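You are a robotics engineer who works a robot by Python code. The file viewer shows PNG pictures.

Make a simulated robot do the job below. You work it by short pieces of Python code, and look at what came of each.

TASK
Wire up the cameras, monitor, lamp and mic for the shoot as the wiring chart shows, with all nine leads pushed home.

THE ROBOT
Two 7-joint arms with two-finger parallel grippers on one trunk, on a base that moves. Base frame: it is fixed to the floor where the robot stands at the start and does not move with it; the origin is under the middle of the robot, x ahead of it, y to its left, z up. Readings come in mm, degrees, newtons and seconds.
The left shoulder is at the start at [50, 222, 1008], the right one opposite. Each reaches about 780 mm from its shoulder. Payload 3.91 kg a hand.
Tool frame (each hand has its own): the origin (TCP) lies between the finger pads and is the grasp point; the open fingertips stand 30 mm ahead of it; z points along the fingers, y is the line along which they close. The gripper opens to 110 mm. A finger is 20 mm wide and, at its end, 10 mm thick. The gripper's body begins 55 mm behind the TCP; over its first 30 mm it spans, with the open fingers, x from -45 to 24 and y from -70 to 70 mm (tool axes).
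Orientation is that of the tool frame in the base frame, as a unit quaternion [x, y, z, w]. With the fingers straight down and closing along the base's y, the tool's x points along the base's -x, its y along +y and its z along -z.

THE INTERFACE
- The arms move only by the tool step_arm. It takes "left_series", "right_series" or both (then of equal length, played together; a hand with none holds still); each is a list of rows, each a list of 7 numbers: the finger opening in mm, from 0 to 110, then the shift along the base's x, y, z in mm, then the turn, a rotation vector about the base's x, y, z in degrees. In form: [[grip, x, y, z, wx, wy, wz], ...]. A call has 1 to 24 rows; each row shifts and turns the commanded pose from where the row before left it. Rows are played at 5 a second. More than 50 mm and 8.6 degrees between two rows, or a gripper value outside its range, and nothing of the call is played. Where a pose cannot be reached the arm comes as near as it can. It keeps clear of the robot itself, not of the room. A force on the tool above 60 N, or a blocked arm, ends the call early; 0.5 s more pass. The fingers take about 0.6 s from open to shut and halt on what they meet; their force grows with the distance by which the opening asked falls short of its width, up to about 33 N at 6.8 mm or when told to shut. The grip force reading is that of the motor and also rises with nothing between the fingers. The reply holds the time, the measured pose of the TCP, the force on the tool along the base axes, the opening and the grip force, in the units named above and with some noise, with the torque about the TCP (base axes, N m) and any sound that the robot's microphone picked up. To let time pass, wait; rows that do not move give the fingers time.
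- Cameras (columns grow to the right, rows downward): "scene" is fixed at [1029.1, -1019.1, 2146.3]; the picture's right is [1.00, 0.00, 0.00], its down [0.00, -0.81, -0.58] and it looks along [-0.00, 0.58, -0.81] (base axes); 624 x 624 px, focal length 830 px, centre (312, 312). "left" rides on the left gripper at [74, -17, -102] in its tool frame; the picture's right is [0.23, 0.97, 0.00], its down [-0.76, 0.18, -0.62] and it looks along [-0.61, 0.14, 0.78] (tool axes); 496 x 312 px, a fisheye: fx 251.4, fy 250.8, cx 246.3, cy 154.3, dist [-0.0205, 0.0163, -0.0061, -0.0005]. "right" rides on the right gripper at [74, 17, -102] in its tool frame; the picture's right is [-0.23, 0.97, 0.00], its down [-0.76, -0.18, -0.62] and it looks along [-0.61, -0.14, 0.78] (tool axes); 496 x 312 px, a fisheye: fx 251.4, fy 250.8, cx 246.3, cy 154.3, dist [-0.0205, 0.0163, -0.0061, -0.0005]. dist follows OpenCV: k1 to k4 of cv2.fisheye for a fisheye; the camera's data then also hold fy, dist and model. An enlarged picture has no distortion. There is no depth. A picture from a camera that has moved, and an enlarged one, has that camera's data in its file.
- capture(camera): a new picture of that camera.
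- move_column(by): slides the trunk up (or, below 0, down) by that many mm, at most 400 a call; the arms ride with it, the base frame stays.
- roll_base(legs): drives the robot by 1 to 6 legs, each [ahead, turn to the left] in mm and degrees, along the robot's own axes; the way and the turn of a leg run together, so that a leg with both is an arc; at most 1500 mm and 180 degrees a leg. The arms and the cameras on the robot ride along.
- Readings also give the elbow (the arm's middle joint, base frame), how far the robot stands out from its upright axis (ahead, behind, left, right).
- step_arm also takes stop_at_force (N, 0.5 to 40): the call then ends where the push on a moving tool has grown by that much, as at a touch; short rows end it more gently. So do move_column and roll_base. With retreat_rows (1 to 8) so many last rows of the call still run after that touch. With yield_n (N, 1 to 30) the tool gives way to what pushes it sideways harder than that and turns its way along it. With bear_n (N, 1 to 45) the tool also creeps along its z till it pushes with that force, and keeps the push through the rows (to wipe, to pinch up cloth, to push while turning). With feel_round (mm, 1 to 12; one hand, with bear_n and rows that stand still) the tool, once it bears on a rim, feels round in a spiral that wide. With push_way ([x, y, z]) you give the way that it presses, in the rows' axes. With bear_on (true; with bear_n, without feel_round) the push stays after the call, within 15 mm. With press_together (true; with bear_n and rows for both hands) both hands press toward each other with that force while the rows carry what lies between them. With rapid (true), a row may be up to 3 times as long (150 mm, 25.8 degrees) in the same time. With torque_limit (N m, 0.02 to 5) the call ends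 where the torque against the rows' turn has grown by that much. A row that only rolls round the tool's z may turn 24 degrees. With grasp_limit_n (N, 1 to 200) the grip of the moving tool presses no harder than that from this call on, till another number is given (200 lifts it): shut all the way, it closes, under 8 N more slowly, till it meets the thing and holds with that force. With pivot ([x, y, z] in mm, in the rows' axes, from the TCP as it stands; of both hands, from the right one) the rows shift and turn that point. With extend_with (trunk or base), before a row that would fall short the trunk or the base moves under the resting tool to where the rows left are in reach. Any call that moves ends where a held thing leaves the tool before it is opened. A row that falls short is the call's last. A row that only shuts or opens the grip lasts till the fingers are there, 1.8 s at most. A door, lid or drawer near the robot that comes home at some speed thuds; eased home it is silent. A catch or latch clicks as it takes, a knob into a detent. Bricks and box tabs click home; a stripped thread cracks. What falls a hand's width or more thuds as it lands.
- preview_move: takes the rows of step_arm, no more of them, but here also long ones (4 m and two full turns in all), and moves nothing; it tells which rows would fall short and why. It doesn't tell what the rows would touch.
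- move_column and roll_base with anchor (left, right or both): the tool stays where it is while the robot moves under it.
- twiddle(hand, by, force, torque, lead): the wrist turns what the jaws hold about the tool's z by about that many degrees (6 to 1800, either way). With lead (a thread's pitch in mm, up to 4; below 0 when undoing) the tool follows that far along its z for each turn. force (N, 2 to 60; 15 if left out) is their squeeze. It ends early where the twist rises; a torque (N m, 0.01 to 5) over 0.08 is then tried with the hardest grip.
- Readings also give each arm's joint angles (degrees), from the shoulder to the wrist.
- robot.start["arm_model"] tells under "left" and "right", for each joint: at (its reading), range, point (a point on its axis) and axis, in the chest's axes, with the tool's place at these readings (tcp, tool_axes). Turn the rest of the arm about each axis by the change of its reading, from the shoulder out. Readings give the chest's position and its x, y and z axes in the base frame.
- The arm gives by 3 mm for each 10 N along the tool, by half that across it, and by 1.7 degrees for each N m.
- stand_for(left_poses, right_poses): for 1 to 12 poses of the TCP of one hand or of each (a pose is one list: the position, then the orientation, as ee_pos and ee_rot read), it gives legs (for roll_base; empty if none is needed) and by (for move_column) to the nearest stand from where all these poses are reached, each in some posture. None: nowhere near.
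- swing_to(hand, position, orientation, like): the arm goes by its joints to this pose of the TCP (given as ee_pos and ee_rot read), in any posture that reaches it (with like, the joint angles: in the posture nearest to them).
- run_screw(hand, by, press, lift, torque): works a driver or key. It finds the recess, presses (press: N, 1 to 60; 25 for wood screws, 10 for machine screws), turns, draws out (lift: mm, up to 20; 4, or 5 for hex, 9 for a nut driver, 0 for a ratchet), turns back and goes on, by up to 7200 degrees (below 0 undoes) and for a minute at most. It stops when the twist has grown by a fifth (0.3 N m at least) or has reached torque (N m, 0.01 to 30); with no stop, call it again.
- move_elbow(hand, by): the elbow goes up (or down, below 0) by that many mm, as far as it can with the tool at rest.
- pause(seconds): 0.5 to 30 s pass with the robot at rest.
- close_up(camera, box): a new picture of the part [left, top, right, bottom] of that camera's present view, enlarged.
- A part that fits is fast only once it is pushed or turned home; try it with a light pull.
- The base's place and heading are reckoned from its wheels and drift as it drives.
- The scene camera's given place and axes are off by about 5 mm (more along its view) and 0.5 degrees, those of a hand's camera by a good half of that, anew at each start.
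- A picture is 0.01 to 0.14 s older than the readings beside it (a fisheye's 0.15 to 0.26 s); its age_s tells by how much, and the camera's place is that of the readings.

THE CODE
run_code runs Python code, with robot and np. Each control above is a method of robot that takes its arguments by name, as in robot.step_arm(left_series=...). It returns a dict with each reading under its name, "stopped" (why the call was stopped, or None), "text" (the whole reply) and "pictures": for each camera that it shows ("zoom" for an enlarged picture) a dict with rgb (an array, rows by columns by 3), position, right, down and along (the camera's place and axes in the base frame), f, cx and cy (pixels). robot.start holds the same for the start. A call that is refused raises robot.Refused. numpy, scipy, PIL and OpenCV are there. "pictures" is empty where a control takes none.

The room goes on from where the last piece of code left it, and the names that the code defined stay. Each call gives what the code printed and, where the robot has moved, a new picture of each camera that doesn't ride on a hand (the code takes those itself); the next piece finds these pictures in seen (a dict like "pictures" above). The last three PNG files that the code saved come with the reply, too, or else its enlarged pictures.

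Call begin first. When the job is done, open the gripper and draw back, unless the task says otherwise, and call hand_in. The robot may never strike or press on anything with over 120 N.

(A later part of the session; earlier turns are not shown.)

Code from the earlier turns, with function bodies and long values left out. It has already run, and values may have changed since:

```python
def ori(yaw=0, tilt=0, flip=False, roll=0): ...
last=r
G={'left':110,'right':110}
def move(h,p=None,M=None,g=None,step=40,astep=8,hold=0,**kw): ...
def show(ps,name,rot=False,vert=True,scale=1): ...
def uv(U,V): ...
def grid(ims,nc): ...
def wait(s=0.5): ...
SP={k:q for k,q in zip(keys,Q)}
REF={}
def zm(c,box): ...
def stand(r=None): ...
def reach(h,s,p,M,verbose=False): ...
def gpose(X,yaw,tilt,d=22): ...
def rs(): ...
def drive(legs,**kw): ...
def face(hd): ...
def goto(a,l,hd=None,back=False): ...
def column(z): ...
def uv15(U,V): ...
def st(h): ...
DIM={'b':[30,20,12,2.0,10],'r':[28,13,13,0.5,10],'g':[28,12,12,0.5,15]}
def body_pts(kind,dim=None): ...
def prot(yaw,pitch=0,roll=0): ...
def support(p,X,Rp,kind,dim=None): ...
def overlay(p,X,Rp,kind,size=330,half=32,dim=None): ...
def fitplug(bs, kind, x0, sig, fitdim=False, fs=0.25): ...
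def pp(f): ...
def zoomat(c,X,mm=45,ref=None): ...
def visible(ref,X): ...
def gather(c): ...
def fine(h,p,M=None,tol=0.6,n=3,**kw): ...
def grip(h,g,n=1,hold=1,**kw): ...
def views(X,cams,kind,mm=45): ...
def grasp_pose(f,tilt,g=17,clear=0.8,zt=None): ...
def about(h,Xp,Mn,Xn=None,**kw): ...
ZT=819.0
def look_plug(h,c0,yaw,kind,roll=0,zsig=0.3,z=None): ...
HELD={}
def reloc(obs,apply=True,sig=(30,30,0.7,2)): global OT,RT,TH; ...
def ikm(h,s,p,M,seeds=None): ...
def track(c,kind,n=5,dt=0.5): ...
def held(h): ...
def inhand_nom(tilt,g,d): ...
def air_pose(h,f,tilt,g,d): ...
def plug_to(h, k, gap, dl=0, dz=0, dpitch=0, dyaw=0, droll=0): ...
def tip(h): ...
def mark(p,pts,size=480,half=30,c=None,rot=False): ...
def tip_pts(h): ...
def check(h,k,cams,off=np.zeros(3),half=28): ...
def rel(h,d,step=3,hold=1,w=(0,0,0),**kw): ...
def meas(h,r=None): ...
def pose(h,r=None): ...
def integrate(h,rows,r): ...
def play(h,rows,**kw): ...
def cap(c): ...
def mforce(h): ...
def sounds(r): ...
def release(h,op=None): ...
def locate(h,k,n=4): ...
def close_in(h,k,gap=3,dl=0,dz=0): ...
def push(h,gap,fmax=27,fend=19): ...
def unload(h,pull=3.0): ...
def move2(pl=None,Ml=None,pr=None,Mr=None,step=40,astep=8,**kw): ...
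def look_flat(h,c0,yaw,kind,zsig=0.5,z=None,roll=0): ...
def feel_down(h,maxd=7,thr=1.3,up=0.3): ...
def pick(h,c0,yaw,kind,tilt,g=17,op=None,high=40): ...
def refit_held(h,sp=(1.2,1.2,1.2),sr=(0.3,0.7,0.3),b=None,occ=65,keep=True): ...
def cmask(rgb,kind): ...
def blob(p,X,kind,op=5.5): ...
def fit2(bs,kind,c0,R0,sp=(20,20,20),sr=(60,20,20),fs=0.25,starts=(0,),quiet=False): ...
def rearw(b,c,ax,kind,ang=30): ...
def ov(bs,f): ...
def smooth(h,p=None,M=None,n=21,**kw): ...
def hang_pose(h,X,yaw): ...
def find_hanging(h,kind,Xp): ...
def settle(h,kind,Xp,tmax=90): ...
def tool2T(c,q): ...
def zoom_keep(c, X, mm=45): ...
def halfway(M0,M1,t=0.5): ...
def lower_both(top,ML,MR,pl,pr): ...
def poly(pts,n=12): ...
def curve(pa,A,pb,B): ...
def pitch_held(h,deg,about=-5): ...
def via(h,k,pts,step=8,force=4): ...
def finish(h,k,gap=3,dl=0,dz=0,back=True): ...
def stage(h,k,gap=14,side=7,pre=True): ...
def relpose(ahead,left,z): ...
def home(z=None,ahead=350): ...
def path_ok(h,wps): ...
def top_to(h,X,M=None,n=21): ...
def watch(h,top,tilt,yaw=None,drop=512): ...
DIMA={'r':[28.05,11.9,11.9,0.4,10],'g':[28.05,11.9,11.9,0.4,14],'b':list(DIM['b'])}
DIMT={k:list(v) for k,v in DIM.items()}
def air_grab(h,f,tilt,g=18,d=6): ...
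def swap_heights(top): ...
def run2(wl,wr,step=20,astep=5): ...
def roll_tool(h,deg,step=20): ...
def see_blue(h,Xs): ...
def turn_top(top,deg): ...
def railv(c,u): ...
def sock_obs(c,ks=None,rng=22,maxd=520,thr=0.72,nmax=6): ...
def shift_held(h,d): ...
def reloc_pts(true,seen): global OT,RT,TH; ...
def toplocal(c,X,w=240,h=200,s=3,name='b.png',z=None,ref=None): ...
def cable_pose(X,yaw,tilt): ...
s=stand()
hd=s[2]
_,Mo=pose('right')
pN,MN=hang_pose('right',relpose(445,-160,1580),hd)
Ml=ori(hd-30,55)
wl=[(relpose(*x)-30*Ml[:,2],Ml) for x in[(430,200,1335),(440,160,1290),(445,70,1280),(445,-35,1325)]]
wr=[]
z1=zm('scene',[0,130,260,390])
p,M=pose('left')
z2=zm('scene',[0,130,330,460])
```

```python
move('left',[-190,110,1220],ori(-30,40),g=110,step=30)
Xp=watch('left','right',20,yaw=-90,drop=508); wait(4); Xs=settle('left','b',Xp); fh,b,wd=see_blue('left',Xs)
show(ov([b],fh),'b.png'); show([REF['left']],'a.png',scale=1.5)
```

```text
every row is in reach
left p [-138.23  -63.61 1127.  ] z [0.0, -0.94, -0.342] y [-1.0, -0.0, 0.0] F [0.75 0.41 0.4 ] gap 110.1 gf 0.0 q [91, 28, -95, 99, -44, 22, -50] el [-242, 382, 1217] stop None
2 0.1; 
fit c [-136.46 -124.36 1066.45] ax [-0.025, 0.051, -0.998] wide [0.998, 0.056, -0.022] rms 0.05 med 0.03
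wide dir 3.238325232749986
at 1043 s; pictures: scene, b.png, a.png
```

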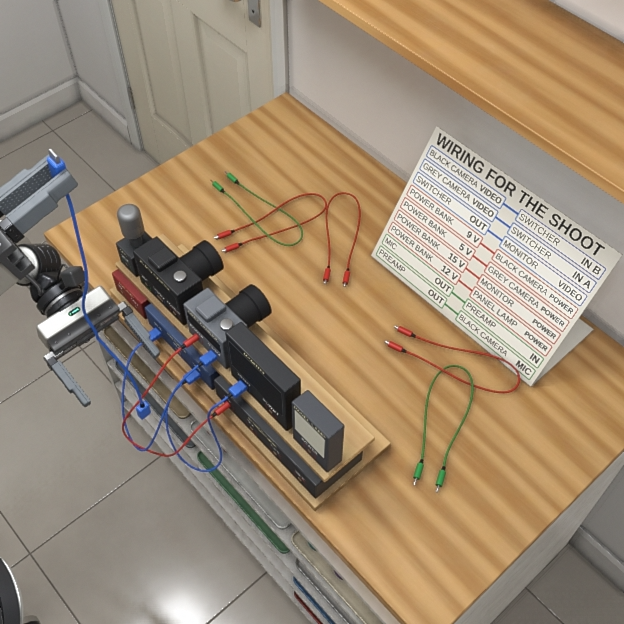

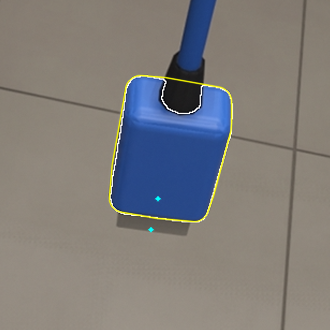

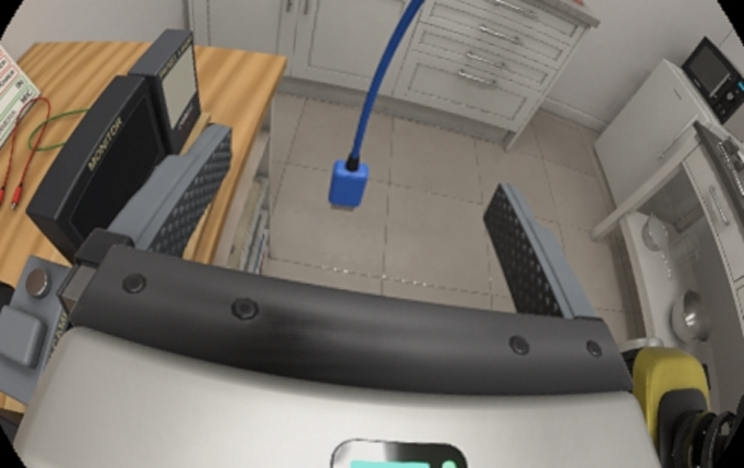

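```python
p,M=air_pose('left',fh,24,18,6)
if path_ok('left',[(p-40*M[:,2],M),(p,M)]):
    ims=air_grab('left',fh,24,g=18,d=6); show([grid(ims,3)],'b.png'); HELD['left']['X'][1]=-0.7
    if 16<last['left_finger_gap']<20:
        lower_both('right',ori(0,24),ori(0,14),[-190,210,1100],[-190,-20,1100])
        drive([[40,2]]); column(1140)
        move2([-130,260,990],ori(-30,24),[-135,50,985],ori(0,14),step=20,astep=5); wait(1)
        ob=sock_obs('left',rng=28,nmax=7,maxd=400); x=reloc(ob); ob=sock_obs('left',rng=10,nmax=7,maxd=400); reloc(ob); print(rs())
        L=cap('left'); Rr=cap('right'); show([L,Rr],'a.png',rot=True,scale=2)
```

```text
every row is in reach
fit c [-135.66 -124.51 1065.03] ax [-0.02, 0.066, -0.998] wide [0.998, 0.058, -0.017] rms 0.06 med 0.05
fit c [-136.1  -125.57 1065.34] ax [-0.023, 0.067, -0.997] wide [0.998, 0.056, -0.019] rms 0.06 med 0.04
left p [-137.79 -104.7  1080.58] z [0.041, -0.883, -0.468] y [-0.998, -0.056, 0.019] F [0.27 0.16 0.3 ] gap 17.8 gf 32.7 q [97, 17, -107, 94, -48, 16, -39] el [-227, 330, 1244] stop None
fit c [-3.49 -0.17 25.62] ax [-0.913, -0.001, 0.408] wide [-0.001, 1.0, 0.0] rms 0.38 med 0.05
left in hand X [-16.44  -0.8   31.32] -> [-16.27  -0.18  31.34] tilt 24.1
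left p [-190.  210. 1100.] z [0.407, 0.0, -0.914] y [0.0, 1.0, 0.0] F [-0.2  -0.23 -0.2 ] gap 17.8 gf 32.2 q [135, 48, -123, 134, -92, 69, -95] el [-354, 474, 1352] stop None
right p [-190.  -20. 1100.] z [0.242, -0.0, -0.97] y [-0.0, 1.0, 0.0] F [-0.06 -0.22 -0.4 ] gap 17.8 gf 32.1 q [118, 26, -105, 116, -83, 76, -94] el [-294, -298, 1337] stop None
drive None [-537.87   45.35    0.05] [420.0, 293.0, 503.0, 399.0]
column None 1140.4 [-382.0, 100.0]
[('bPOW', 0.84, [-13.8, 6.8])]
reloc [ 14.38 -25.34   0.03  -0.15] maxres 0.0
[('bMIC', 0.81, [0.0, 0.3])]
reloc [ 0.72 -0.31  0.   -0.01] maxres 0.0
[-552.95   69.34    0.22]
at 1065 s; pictures: scene, b.png, a.png
```

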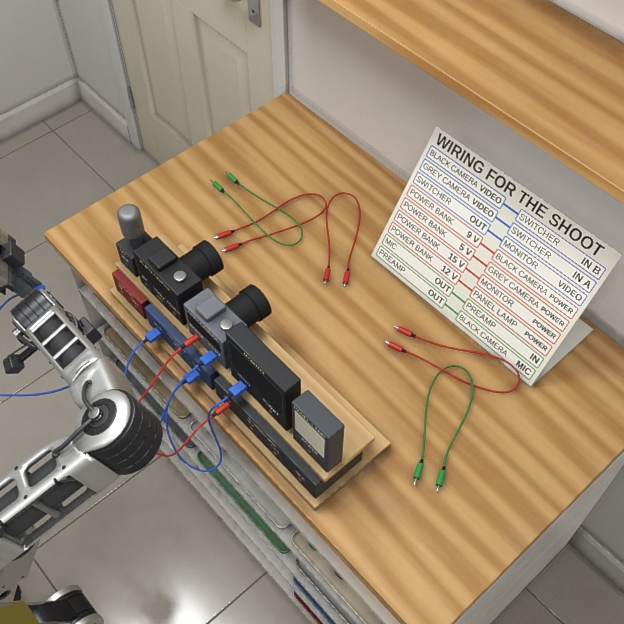

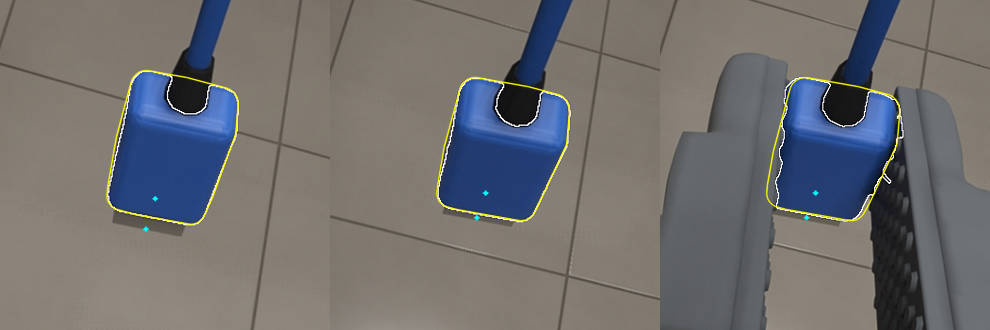

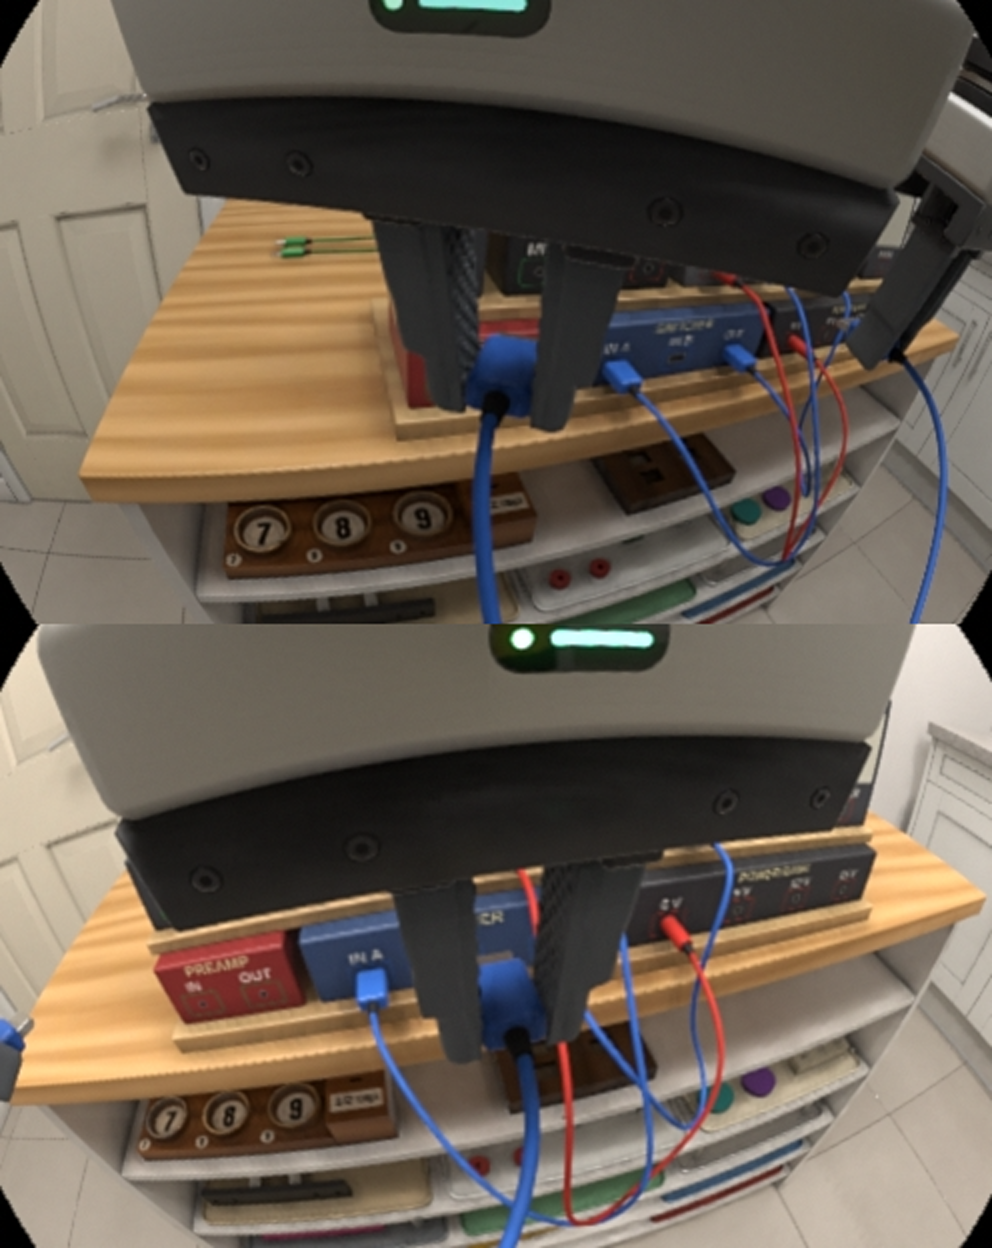

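```python
ob=sock_obs('right',['pIN','pOUT','9V','12V','15V'],rng=14,maxd=520); ob+=sock_obs('left',['bMIC','bPOW','INB'],rng=12); reloc(ob); print(rs())
L=cap('left'); Rr=cap('right'); ST=cap('scene')
curve(Rr,[uv(U,V-624) for U,V in[(523,872),(532,900),(537,925),(563,1045),(568,1100),(568,1160)]],L,[uv(*x) for x in[(735,280),(757,296),(775,335),(790,390),(798,450),(797,510),(787,558)]])
```

```text
[('pIN', 0.87, [-2.3, 1.5]), ('pOUT', 0.88, [-1.9, 1.3]), ('9V', 0.99, [-2.5, -0.2]), ('12V', 0.96, [-3.3, -0.4]), ('15V', 0.94, [-4.3, -0.7]), ('bMIC', 0.82, [0.0, 0.0]), ('INB', 0.92, [-0.4, -0.5])]
reloc [-0.19 -1.3   0.36 -0.35] maxres 0.97
[-553.18   67.27    0.57]
[ -5.  35. 921.] 0.0
[-29.  37. 917.] 0.1
[-41.  38. 910.] 0.2
[-89.  37. 869.] 0.5
[-110.   40.  849.] 0.3
[-132.   45.  823.] 0.8
at 1065 s; pictures: 1500_zoom.png, 1502_zoom.png, 1503_zoom.png
```

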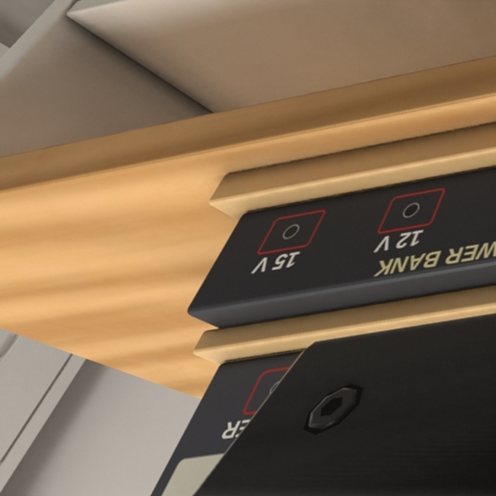

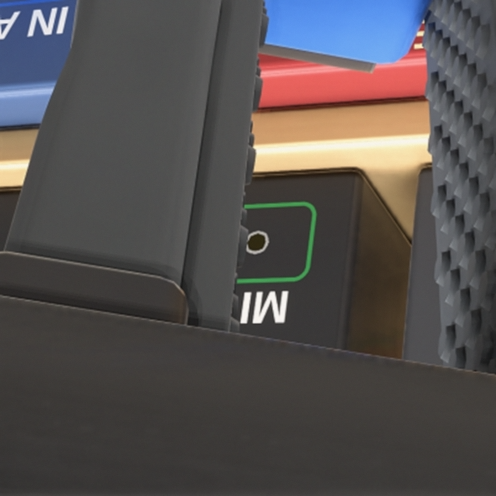

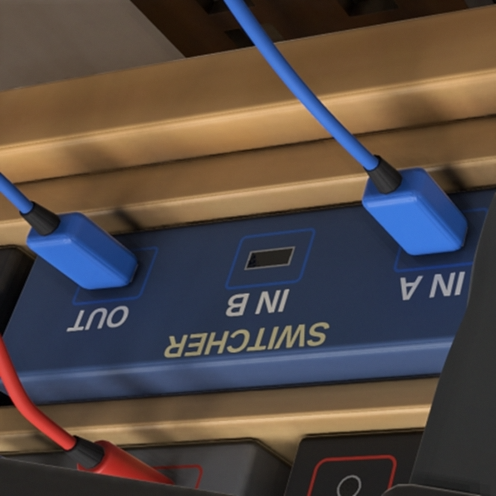

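```python
move('left',[-120,290,975],ori(-40,24),step=20)
p,M=plug_to('right','INB',50,dl=8,dz=45); move('right',p,M,step=15); via('right','INB',[(25,6,12)])
Sx=stage('right','INB',pre=False)
ims=check('right','INB',['right','left'],off=Sx-SP['INB'],half=30); show([grid(ims,2)],'b.png'); show([REF['left'],REF['right']],'a.png',rot=True,scale=1.5)
```

```text
right p [-41.86  80.62 880.96] z [0.247, -0.0, -0.969] y [0.001, 1.0, 0.0] F [ 0.55  0.19 -0.8 ] gap 17.8 gf 31.6 q [96, 6, -114, 79, -93, 64, -105] el [-203, -165, 1167] stop None
[('INB', 0.72, [2.0, 1.4]), ('pOUT', 0.86, [1.0, 1.1]), ('pIN', 0.88, [0.8, 1.1])]
reloc [1.32 1.79 0.46 0.1 ] maxres 0.08
target seen [0.   0.02 0.1 ]
tip - socket [-14.87   1.94   0.02]
at 1072 s; pictures: scene, b.png, a.png
```

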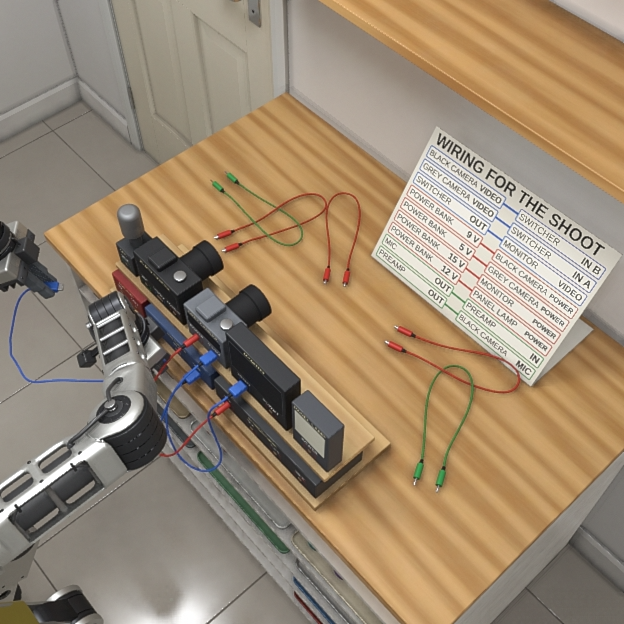

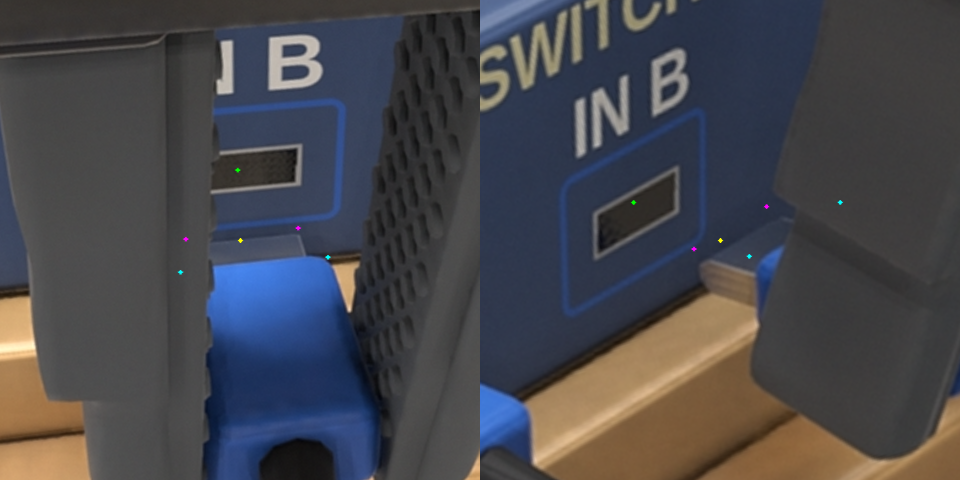

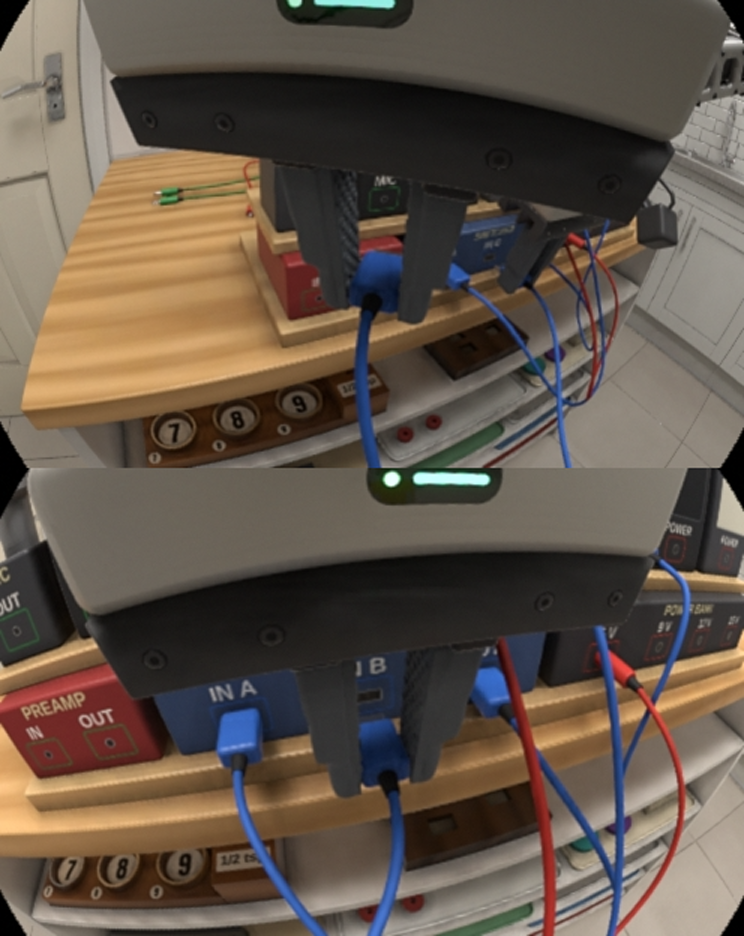

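```python
shift_held('right',[-1.2,0,0.3])
res=finish('right','INB')
if res=='home':
    rel('right',[-20,0,50],step=15,hold=0); move('right',[-100,-40,1020],ori(45,28),g=110,step=25)
    Sx=stage('left','bVID')
    ims=check('left','bVID',['left','right','scene'],off=Sx-SP['bVID'],half=30); show([grid(ims,3)],'b.png'); show([REF['left'],REF['right']],'a.png',rot=True,scale=1.5)
```

```text
home -1.6:-0,0,0 -0.0:-0,0,0 1.4:-0,-0,-0 2.3:-3,-0,-1 3.1:-5,-1,-1 4.4:-6,-2,-1 5.4:-7,-3,-0 6.6:-8,-3,-0 7.4:-11,-3,0 8.5:-12,-4,1 9.7:-13,-4,0 11.8:-11,-3,-0*heard: snap 12.4:-13,-4,1 13.2:-15,-4,1 13.1:-19,-3,1 14.2:-19,-3,2 lat [-1.79  0.  ]
unload [ 2.38  1.14 -1.34] after 7
released [-0.14 -0.01  0.1 ] []
left p [-20.41 147.65 944.99] z [0.408, 0.0, -0.913] y [-0.001, 1.0, 0.0] F [0.43 0.81 0.  ] gap 17.8 gf 31.7 q [108, 21, -119, 94, -98, 60, -104] el [-232, 382, 1222] stop None
[('bVID', 0.78, [1.4, 1.5]), ('bPOW', 0.95, [2.0, 1.5]), ('micOUT', 0.83, [0.4, 1.4]), ('pOUT', 0.82, [0.5, 2.6]), ('pIN', 0.83, [-0.2, 2.6])]
reloc [1.99 1.65 0.51 0.04] maxres 0.15
target seen [ 0.   -0.02  0.04]
tip - socket [-16.66  -5.32   0.7 ]
at 1106 s; pictures: scene, b.png, a.png
```

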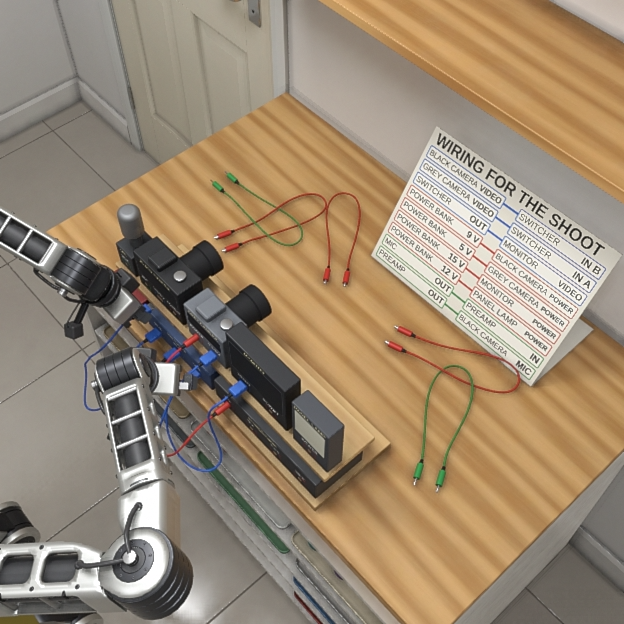

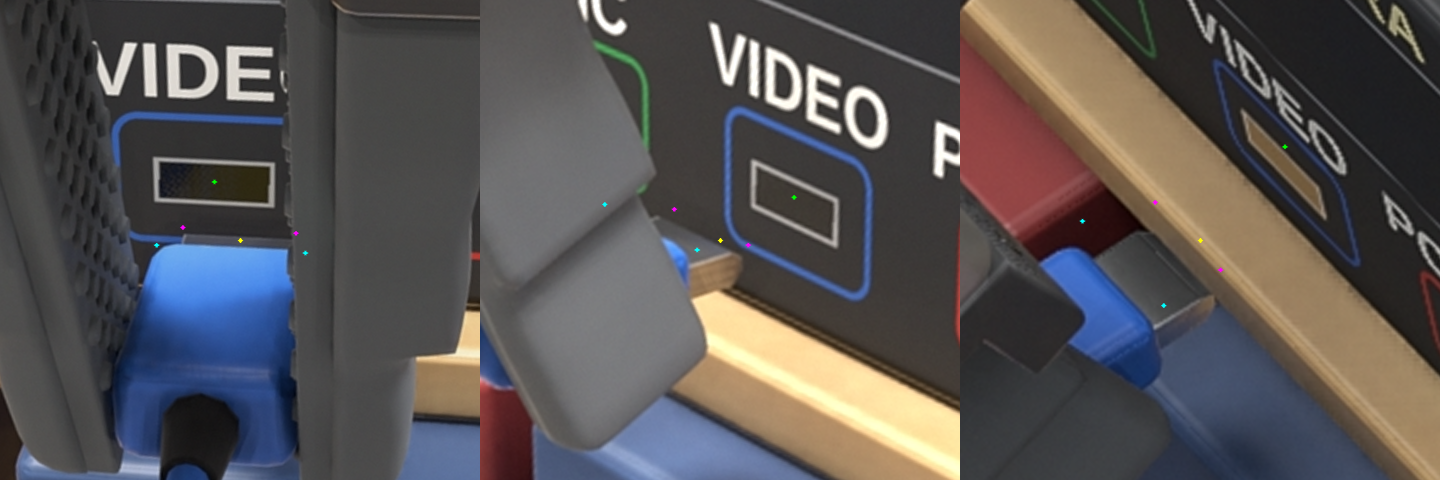

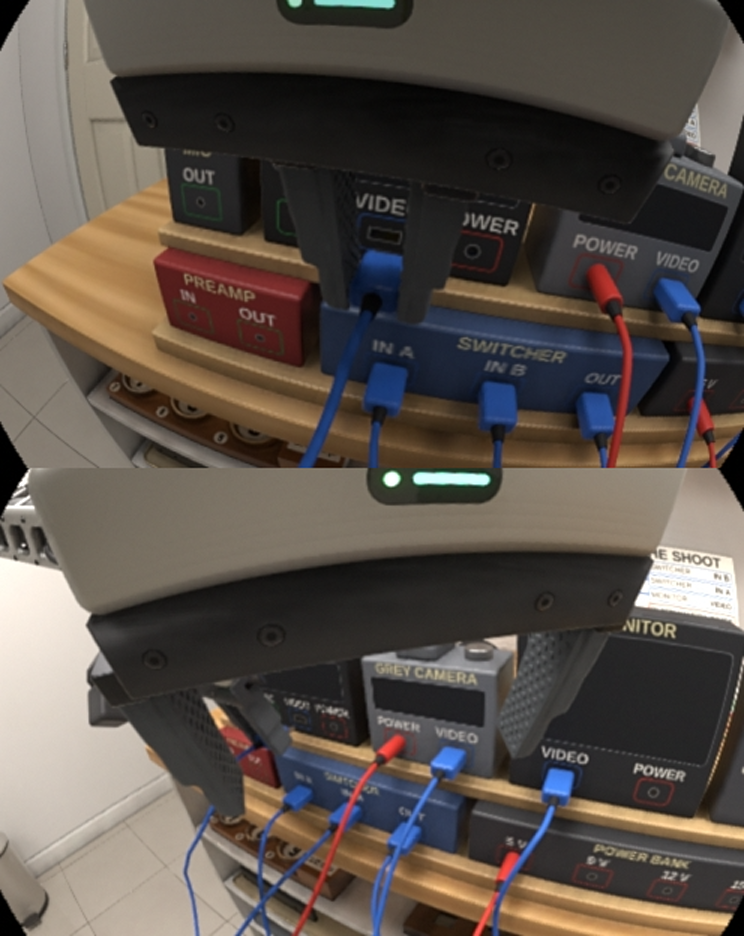

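```python
shift_held('left',[-1.5,0,0.2])
res=finish('left','bVID')
if res=='home':
    rel('left',[-25,0,45],step=15,hold=0); home(1130,ahead=360)
wait(); ST=cap('scene'); show([zoomat('scene',np.array([-30,40,870.]),190,ST)],'b.png')
```

```text
home -1.4:0,-1,-0 -0.1:-0,0,1 1.4:-0,-0,0 2.5:-2,-1,-2 3.8:-2,-0,-3 4.5:-5,-0,-2 5.4:-7,0,-2 6.4:-9,1,-1 7.2:-11,2,0 8.3:-13,2,1 10.5:-10,1,0*heard: snap 11.4:-11,1,0 12.0:-13,2,0 12.5:-16,2,1 13.6:-16,2,1 13.8:-19,2,2 lat [ 0.17 -0.31]
unload [ 2.54 -1.54 -0.93] after 5
released [-0.58 -0.68  0.1 ] []
at 1132 s; pictures: scene, b.png
```

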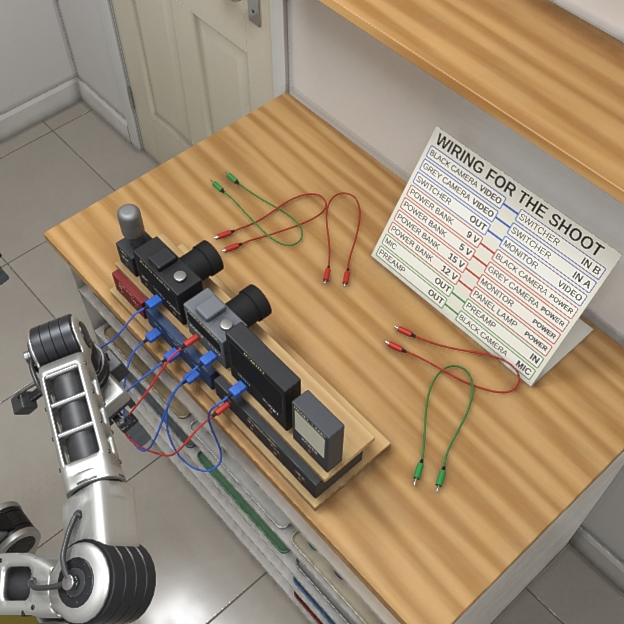

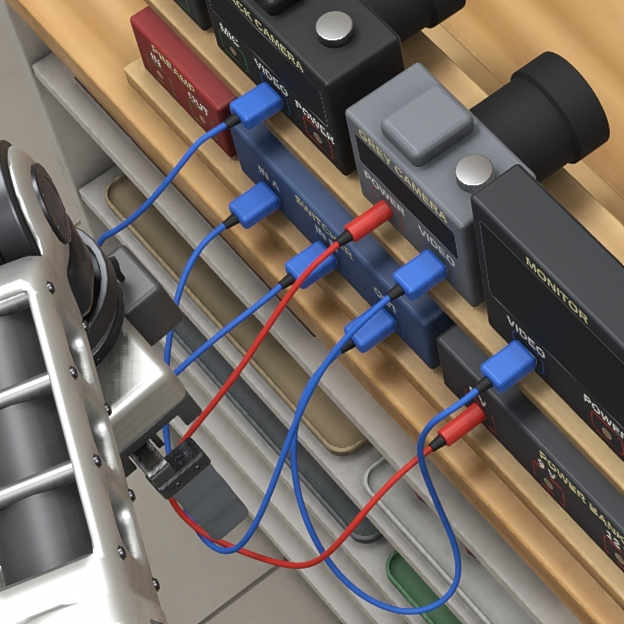

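```python
move('left',relpose(360,170,1130)); column(1210)
s=rs(); goto(-540,10); face(-30); drive([[165,0]]); s=stand(); print(s)
RC=np.array([350,40,825.]); p,M=gpose(RC,35,18,28); reach('left',s,p,M,True)
if path_ok('left',[([200,20,1150],ori(20,10)),(p+[0,0,90],M),(p,M)]):
    move('left',[200,20,1150],ori(20,10)); move('left',p+[0,0,200],M); move('left',p+[0,0,90],M,step=20); wait(); st('left')
    L=cap('left'); show([L],'a.png',rot=True,scale=2); toplocal('left',[370,50],ref=L,z=825)
```

```text
column None 1211.1 [-453.0, 30.0]
drive None [-536.81   13.02  -77.13] [395.0, 293.0, 496.0, 495.0]
drive None [-539.32   12.4   -30.33] [395.0, 293.0, 495.0, 495.0]
drive None [-394.86  -70.86  -30.03] [395.0, 293.0, 496.0, 495.0]
[-396.36  -69.85  -30.1  1210.7 ]
left err 0.0 q [  71.   35.  -92.   33. -106.   63. -110.] elbow [  45.  109. 1128.]
every row is in reach
left p [344.8   35.71 938.4 ] z [0.256, 0.175, -0.951] y [-0.573, 0.819, -0.003] F [-1.36  0.11  0.5 ] gap 29.1 gf 0.1 q [93, 40, -122, 48, -85, 64, -105] el [54, 134, 1217] stop None
at 1148 s; pictures: scene, a.png, b.png
```

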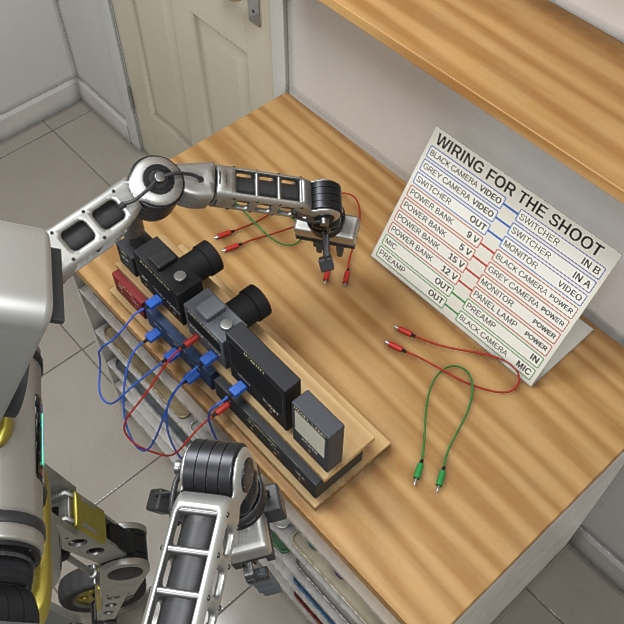

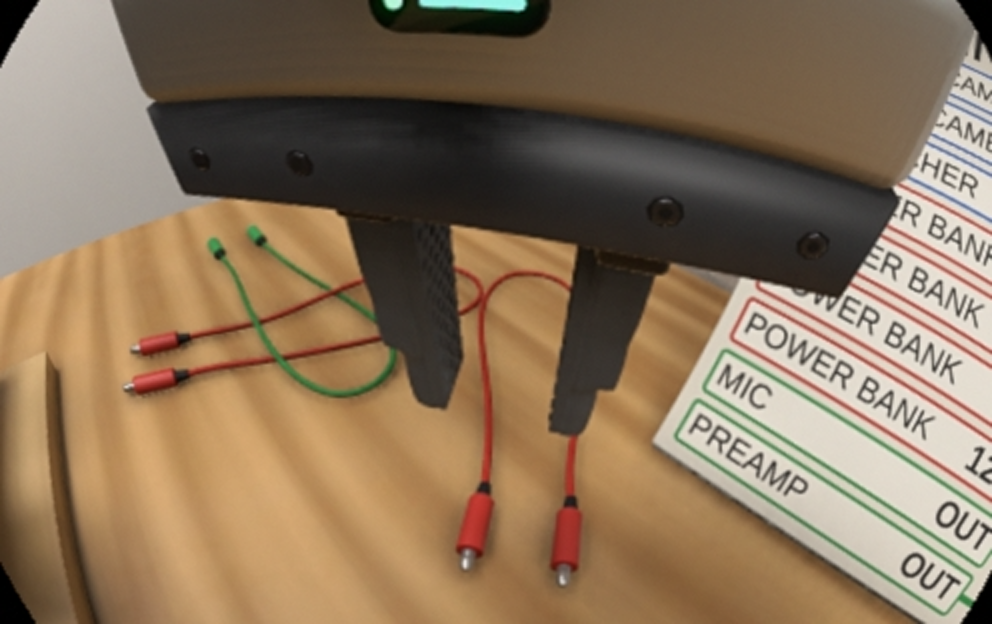

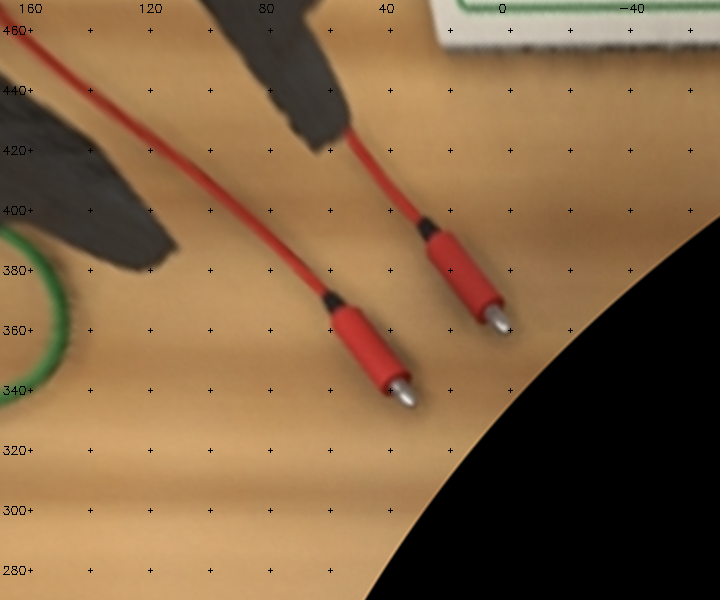

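```python
def temp_pick(h,c0,yaw,kind,tilt,rev=True,high=45):
    DIM[kind]=DIMT[kind]
    def gp(c,yaw):
        M=ori(yaw+(180 if rev else 0),tilt); t=np.radians(abs(tilt)); d=(6-0.8-10*np.sin(t))/np.cos(t)
        return np.array([c[0],c[1],ZT+6])-(30-d)*M[:,2]+3*np.sign(tilt)*np.array([M[0,2],M[1,2],0])/max(1e-6,np.hypot(M[0,2],M[1,2])),M
    p,M=gp(c0,yaw); move(h,p+[0,0,high],M,g=50,step=15); f,im=look_flat(h,c0,yaw,kind)
    p,M=gp(f['c'],f['yaw']); move(h,p+[0,0,16],M,g=30,step=10); f,im2=look_flat(h,f['c'],f['yaw'],kind); p,M=gp(f['c'],f['yaw'])
    G[h]=26; r=move(h,p+[0,0,2.0],M,step=4,stop_at_force=3)
    if r['stopped']: st(h); return False,[im,im2]
    feel_down(h); grip(h,15,n=2,hold=0); grip(h,0,hold=2,grasp_limit_n=10); grip(h,0,hold=2,grasp_limit_n=200); st(h)
    p,M=pose(h); HELD[h]=dict(kind=kind,X=M.T@(f['X']-p),R=M.T@prot(f['yaw']))
    return 8<last[h+'_finger_gap']<13,[im,im2]
ok,ims=temp_pick('left',[353,46],-145,'r',18); show([grid(ims,2)],'b.png')
if ok:
    p,M=pose('left'); move('left',p+[0,0,50],step=10); smooth('left',[320,50,1080],n=14); st('left')
    wait(); L=cap('left'); show([L],'a.png',rot=True,scale=1.5)
```

```text
fit c [352.57  46.56 824.99] ax [-0.788, -0.615, 0.0] wide  rms 0.21 med 0.12
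fit c [351.18  46.48 825.03] ax [-0.787, -0.617, 0.0] wide  rms 0.24 med 0.12
touch after 4.0 [0.71 0.32 1.99]
left p [346.79  43.04 850.32] z [0.243, 0.191, -0.951] y [-0.617, 0.787, 0.0] F [-0.21 -0.09  0.5 ] gap 10.5 gf 28.7 q [78, 32, -119, 28, -81, 57, -110] el [49, 95, 1146] stop None
left p [ 320.   50. 1080.] z [0.243, 0.191, -0.951] y [-0.617, 0.787, 0.0] F [ 0.79 -0.15  0.4 ] gap 10.5 gf 28.7 q [113, 48, -122, 62, -88, 81, -101] el [38, 180, 1281] stop None
at 1168 s; pictures: scene, b.png, a.png
```

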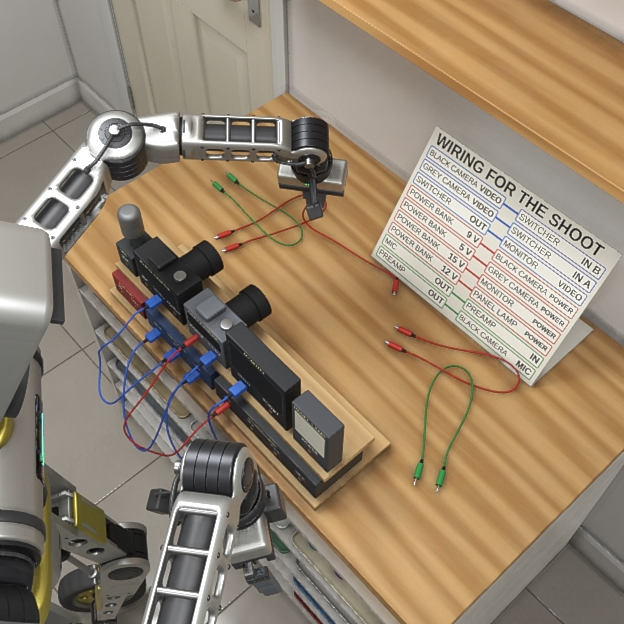

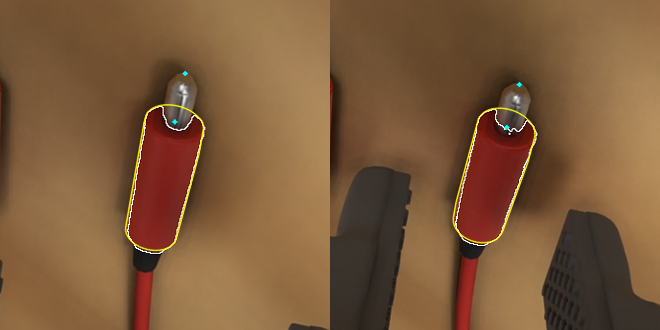

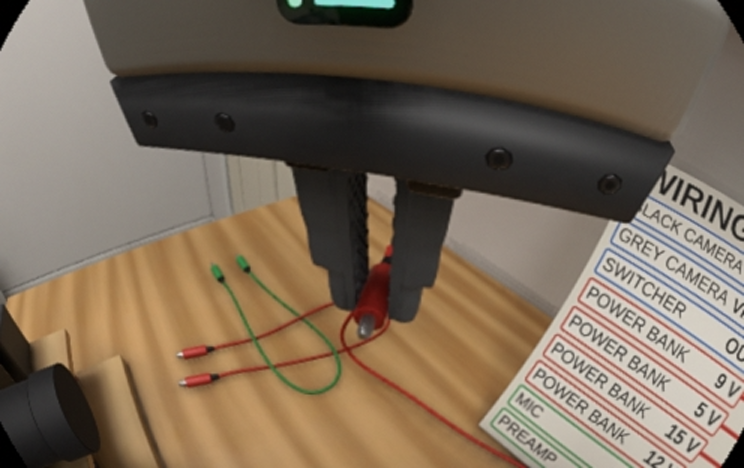

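```python
p0,M0=pose('left'); M1=ori(-10,90,flip=True); Ma=ori(100,0)
w=[([290,30,1230],Ma),([265,10,1420],halfway(Ma,M1,0.6)),([220,10,1640],M1)]
if path_ok('left',w):
    for p,M in w: smooth('left',p,M,n=21 if p[2]>1300 else 14); st('left')
    wait(1); ST=cap('scene'); show([ST],'a.png')
    top_to('left',relpose(430,130,1655),ori(-30,90,flip=True)); st('left')
```

```text
every row is in reach
left p [ 290.   30. 1230.] z [-0.0, -0.0, -1.0] y [-0.985, -0.174, 0.0] F [-0.15  0.13 -0.2 ] gap 10.5 gf 29.0 q [120, 36, -114, 32, -72, 107, -56] el [30, 123, 1330] stop None
left p [ 265.   10. 1420.] z [0.737, -0.38, -0.559] y [-0.585, -0.773, -0.246] F [ 0.87 -0.22  0.  ] gap 10.5 gf 28.6 q [147, 57, -110, 77, -87, 73, 4] el [-34, 255, 1356] stop None
left p [ 220.   10. 1640.] z [0.985, -0.174, -0.0] y [-0.174, -0.985, -0.0] F [ 0.57 -0.1  -0.4 ] gap 10.5 gf 29.0 q [155, 42, -101, 66, -116, 68, 37] el [-60, 205, 1422] stop None
left p [  22.98 -162.78 1639.32] z [0.866, -0.5, -0.0] y [-0.5, -0.866, -0.0] F [-0.53 -0.47  0.6 ] gap 10.5 gf 28.8 q [154, 28, -83, 81, -112, 82, 53] el [-79, 145, 1459] stop None
at 1190 s; pictures: scene, a.png
```

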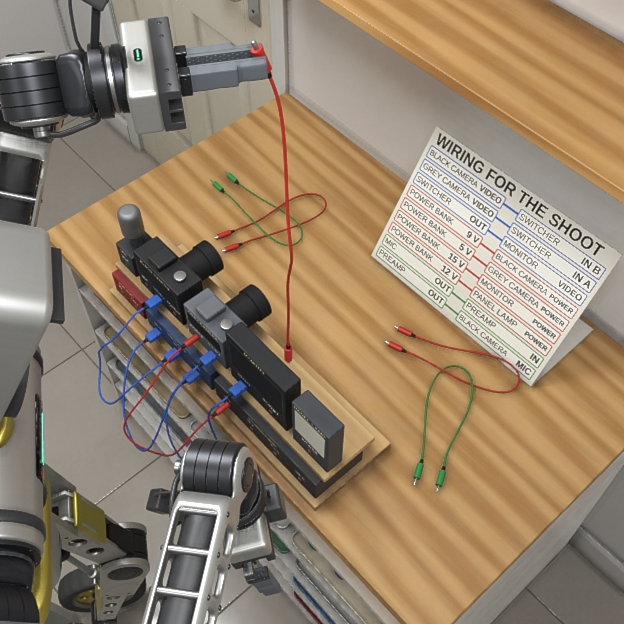

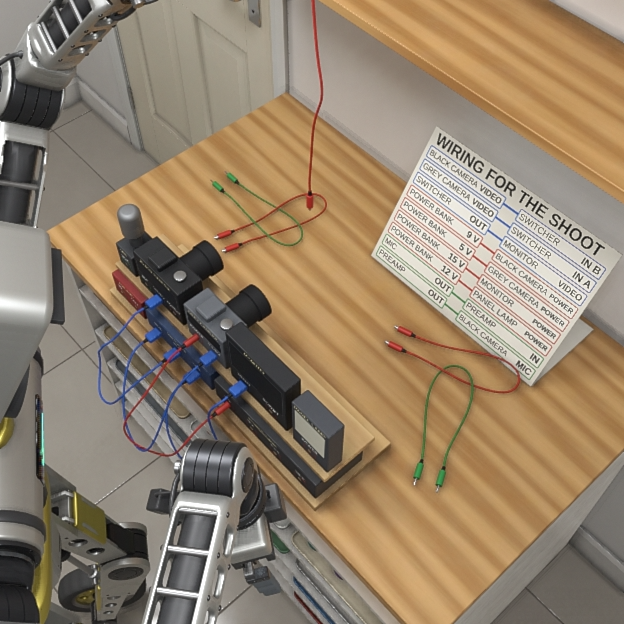

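```python
drive([[-190,0]]); face(0); s=stand(); print(s)
top_to('left',relpose(420,120,1580),ori(0,85,flip=True),n=14); st('left')
def grab_round(h,top,tilt,d=5,yaw=None,drop=510):
    kind=HELD[top]['kind']; Xp=watch(h,top,tilt,yaw=yaw,drop=drop); wait(4); Xs=settle(h,kind,Xp); DIM[kind]=DIMA[kind]
    b=rearw(views(Xs,[h],kind)[0],Xs,np.array([0,0,-1.]),kind); fh=fit2([b],kind,Xs,prot(0,-90),sp=(30,30,30),sr=(0.1,3,3))
    p,M=air_pose(h,fh,tilt,18,d)
    if fh['med']<0.15 and np.linalg.norm(fh['c']-Xp)<45 and path_ok(h,[(p-40*M[:,2],M),(p,M)]):
        ims=air_grab(h,fh,tilt,g=18,d=d); return 8<last[h+'_finger_gap']<13,ims
    return False,ov([b],fh)
ok,ims=grab_round('right','left',14); show([grid(ims,3)],'b.png'); print(ok)
```

```text
drive None [-562.33   26.42  -30.53] [439.0, 293.0, 409.0, 495.0]
drive None [-558.4    21.47    0.47] [438.0, 293.0, 409.0, 495.0]
[-561.58   27.75    0.48 1210.8 ]
left p [-165.31  151.12 1566.  ] z [0.996, -0.001, -0.084] y [-0.001, -1.0, 0.0] F [ 0.03  0.5  -1.8 ] gap 10.5 gf 28.8 q [151, 34, -82, 98, -110, 86, 63] el [-391, 399, 1438] stop None
every row is in reach
right p [-132.1    91.02 1125.8 ] z [-0.163, 0.957, -0.242] y [0.986, 0.168, 0.001] F [ 0.13 -0.77 -0.3 ] gap 109.9 gf 0.0 q [89, 33, -97, 96, -16, 36, -83] el [-247, -339, 1208] stop None
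3 60.5; 25 0.1; 
fit c [-126.27  150.89 1068.2 ] ax [-0.007, 0.005, -1.0] wide  rms 0.09 med 0.06
every row is in reach
fit c [-124.71  150.98 1067.98] ax [-0.01, 0.011, -1.0] wide  rms 0.11 med 0.07
fit c [-126.56  151.18 1068.28] ax [-0.01, 0.013, -1.0] wide  rms 0.08 med 0.04
right p [-120.73  127.44 1077.94] z [-0.173, 0.958, -0.228] y [0.984, 0.176, -0.007] F [1.17 0.45 1.1 ] gap 10.5 gf 29.0 q [83, 24, -97, 86, -14, 37, -90] el [-233, -297, 1175] stop None
fit c [-3.92 -1.45 26.12] ax [-0.97, 0.001, 0.244] wide  rms 0.21 med 0.1
right in hand X [-17.47  -1.5   29.35] -> [-17.52  -1.44  29.54] tilt 14.1
True
at 1243 s; pictures: scene, b.png
```

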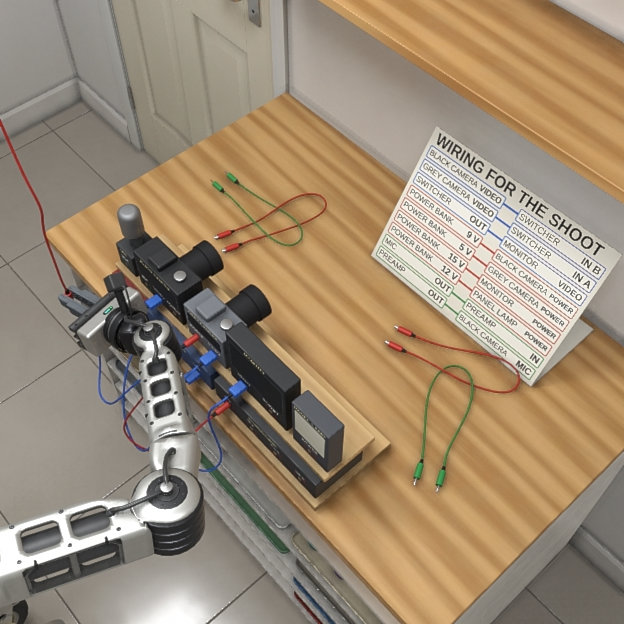

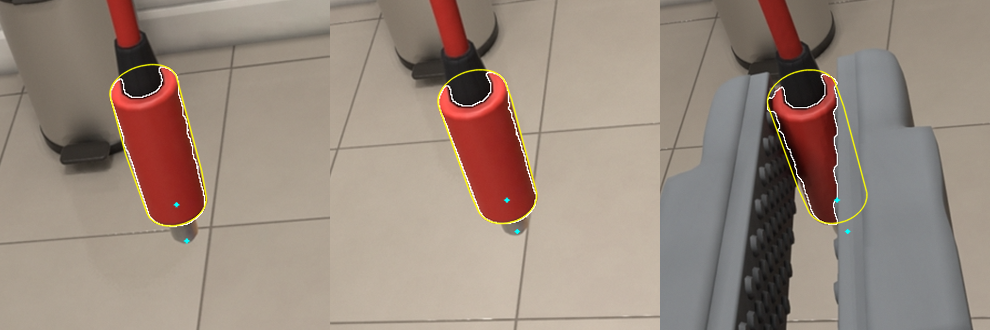

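```python
def swap_heights(top):
    low='right' if top=='left' else 'left'; sg=1 if top=='left' else -1; s=stand(); hd=s[2]
    pt,Mt=pose(top); po,Mo=pose(low)
    HPn=relpose(430,-sg*140,1580); pN,MN=hang_pose(low,HPn,hd)
    Md=ori(hd-sg*95,85); Xd=HPn+[0,0,-495]; pd=Xd-Md@HELD[top]['X']
    wt=[(relpose(420,sg*190,1420),halfway(Mt,Md,0.25)),(relpose(420,sg*170,1250),halfway(Mt,Md,0.55)),(relpose(420,sg*50,1140),halfway(Mt,Md,0.85)),(pd,Md)]
    wo=[(relpose(420,-sg*20,1130),halfway(Mo,MN,0.2)),(relpose(415,-sg*120,1280),halfway(Mo,MN,0.5)),(relpose(415,-sg*150,1450),halfway(Mo,MN,0.8)),(pN,MN)]
    return wt,wo
wt,wo=swap_heights('left')
if run2(wt,wo):
    grip('left',40,n=6,hold=2); grip('left',110); del HELD['left']
    p,M=pose('left'); move('left',p+[10,130,25],step=25); roll_tool('left',180); st('left')
    ok,ims=grab_round('left','right',22,d=5.5); show([grid(ims,3)],'b.png'); print(ok)
```

```text
every row is in reach
left p [-142.4  221.  1420. ] z [0.808, -0.137, -0.573] y [0.171, -0.876, 0.451] F [-0.06 -0.08 -0.6 ] gap 10.5 gf 28.9 q [137, 51, -80, 107, -89, 89, 83] el [-381, 473, 1366] stop None
right p [-139.89   10.04 1130.  ] z [-0.171, 0.953, 0.252] y [0.884, 0.261, -0.387] F [ 0.8  -0.29  0.6 ] gap 10.5 gf 29.4 q [67, 44, -84, 96, 8, 52, -89] el [-297, -384, 1130] stop None
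left p [-140.27  200.1  1249.5 ] z [0.352, -0.542, -0.763] y [0.601, -0.494, 0.628] F [-0.35 -0.1  -0.6 ] gap 10.5 gf 28.6 q [114, 63, -83, 113, -66, 71, 101] el [-379, 504, 1279] stop None
right p [-144.  -90. 1280.] z [0.217, 0.631, 0.745] y [0.483, 0.594, -0.644] F [ 0.42  0.03 -0.6 ] gap 10.5 gf 28.9 q [53, 58, -62, 118, 57, 45, -84] el [-363, -437, 1122] stop None
left p [-139.24   78.83 1140.2 ] z [-0.023, -0.915, -0.402] y [0.944, -0.152, 0.292] F [ 0.38 -0.32 -0.2 ] gap 10.5 gf 28.9 q [87, 53, -86, 108, -39, 45, 102] el [-320, 473, 1208] stop None
right p [-143.74 -120.   1450.  ] z [0.752, 0.188, 0.631] y [0.085, 0.923, -0.376] F [-0.34 -0.24 -0.9 ] gap 10.5 gf 28.3 q [50, -7, -6, 137, 5, -59, -29] el [-270, -153, 1044] stop None
left p [-127.52  -88.42 1102.8 ] z [-0.077, -0.994, -0.08] y [0.997, -0.078, 0.002] F [-0.18 -0.37 -0.2 ] gap 10.5 gf 28.6 q [68, 24, -81, 91, -30, 30, 99] el [-252, 353, 1121] stop None
right p [-153.21 -108.62 1555.81] z [0.97, 0.008, 0.244] y [-0.009, 1.0, 0.001] F [ 0.08 -0.06 -0.2 ] gap 10.5 gf 29.0 q [90, -11, -9, 116, -13, -104, 3] el [-220, -131, 1244] stop None
left p [-117.5    41.16 1126.7 ] z [-0.079, -0.993, -0.082] y [-0.997, 0.08, -0.003] F [0.12 0.29 0.  ] gap 109.7 gf 0.0 q [45, 31, -39, 97, -59, 60, -60] el [-320, 391, 1040] stop None
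every row is in reach
left p [-118.51  -51.26 1125.9 ] z [-0.163, -0.913, -0.374] y [-0.985, 0.174, 0.004] F [0.  0.  0.8] gap 109.7 gf 0.1 q [62, 19, -53, 89, -72, 64, -46] el [-255, 332, 1088] stop None
2 0.0; 
fit c [-120.93 -104.54 1073.39] ax [-0.043, 0.045, -0.998] wide  rms 0.09 med 0.04
every row is in reach
fit c [-119.32 -103.76 1070.81] ax [-0.048, 0.055, -0.997] wide  rms 0.07 med 0.04
fit c [-120.59 -105.62 1069.76] ax [-0.05, 0.067, -0.996] wide  rms 0.08 med 0.05
left p [-116.72  -84.05 1084.22] z [-0.182, -0.886, -0.427] y [-0.983, 0.173, 0.061] F [ 0.73 -0.23 -0.1 ] gap 10.1 gf 29.1 q [62, 13, -58, 83, -76, 62, -46] el [-249, 303, 1082] stop None
fit c [-3.51 -0.94 26.11] ax [-0.927, -0.001, 0.376] wide  rms 0.23 med 0.05
left in hand X [-16.69  -0.8   31.24] -> [-16.51  -0.96  31.38] tilt 22.1
True
at 1278 s; pictures: scene, b.png
```

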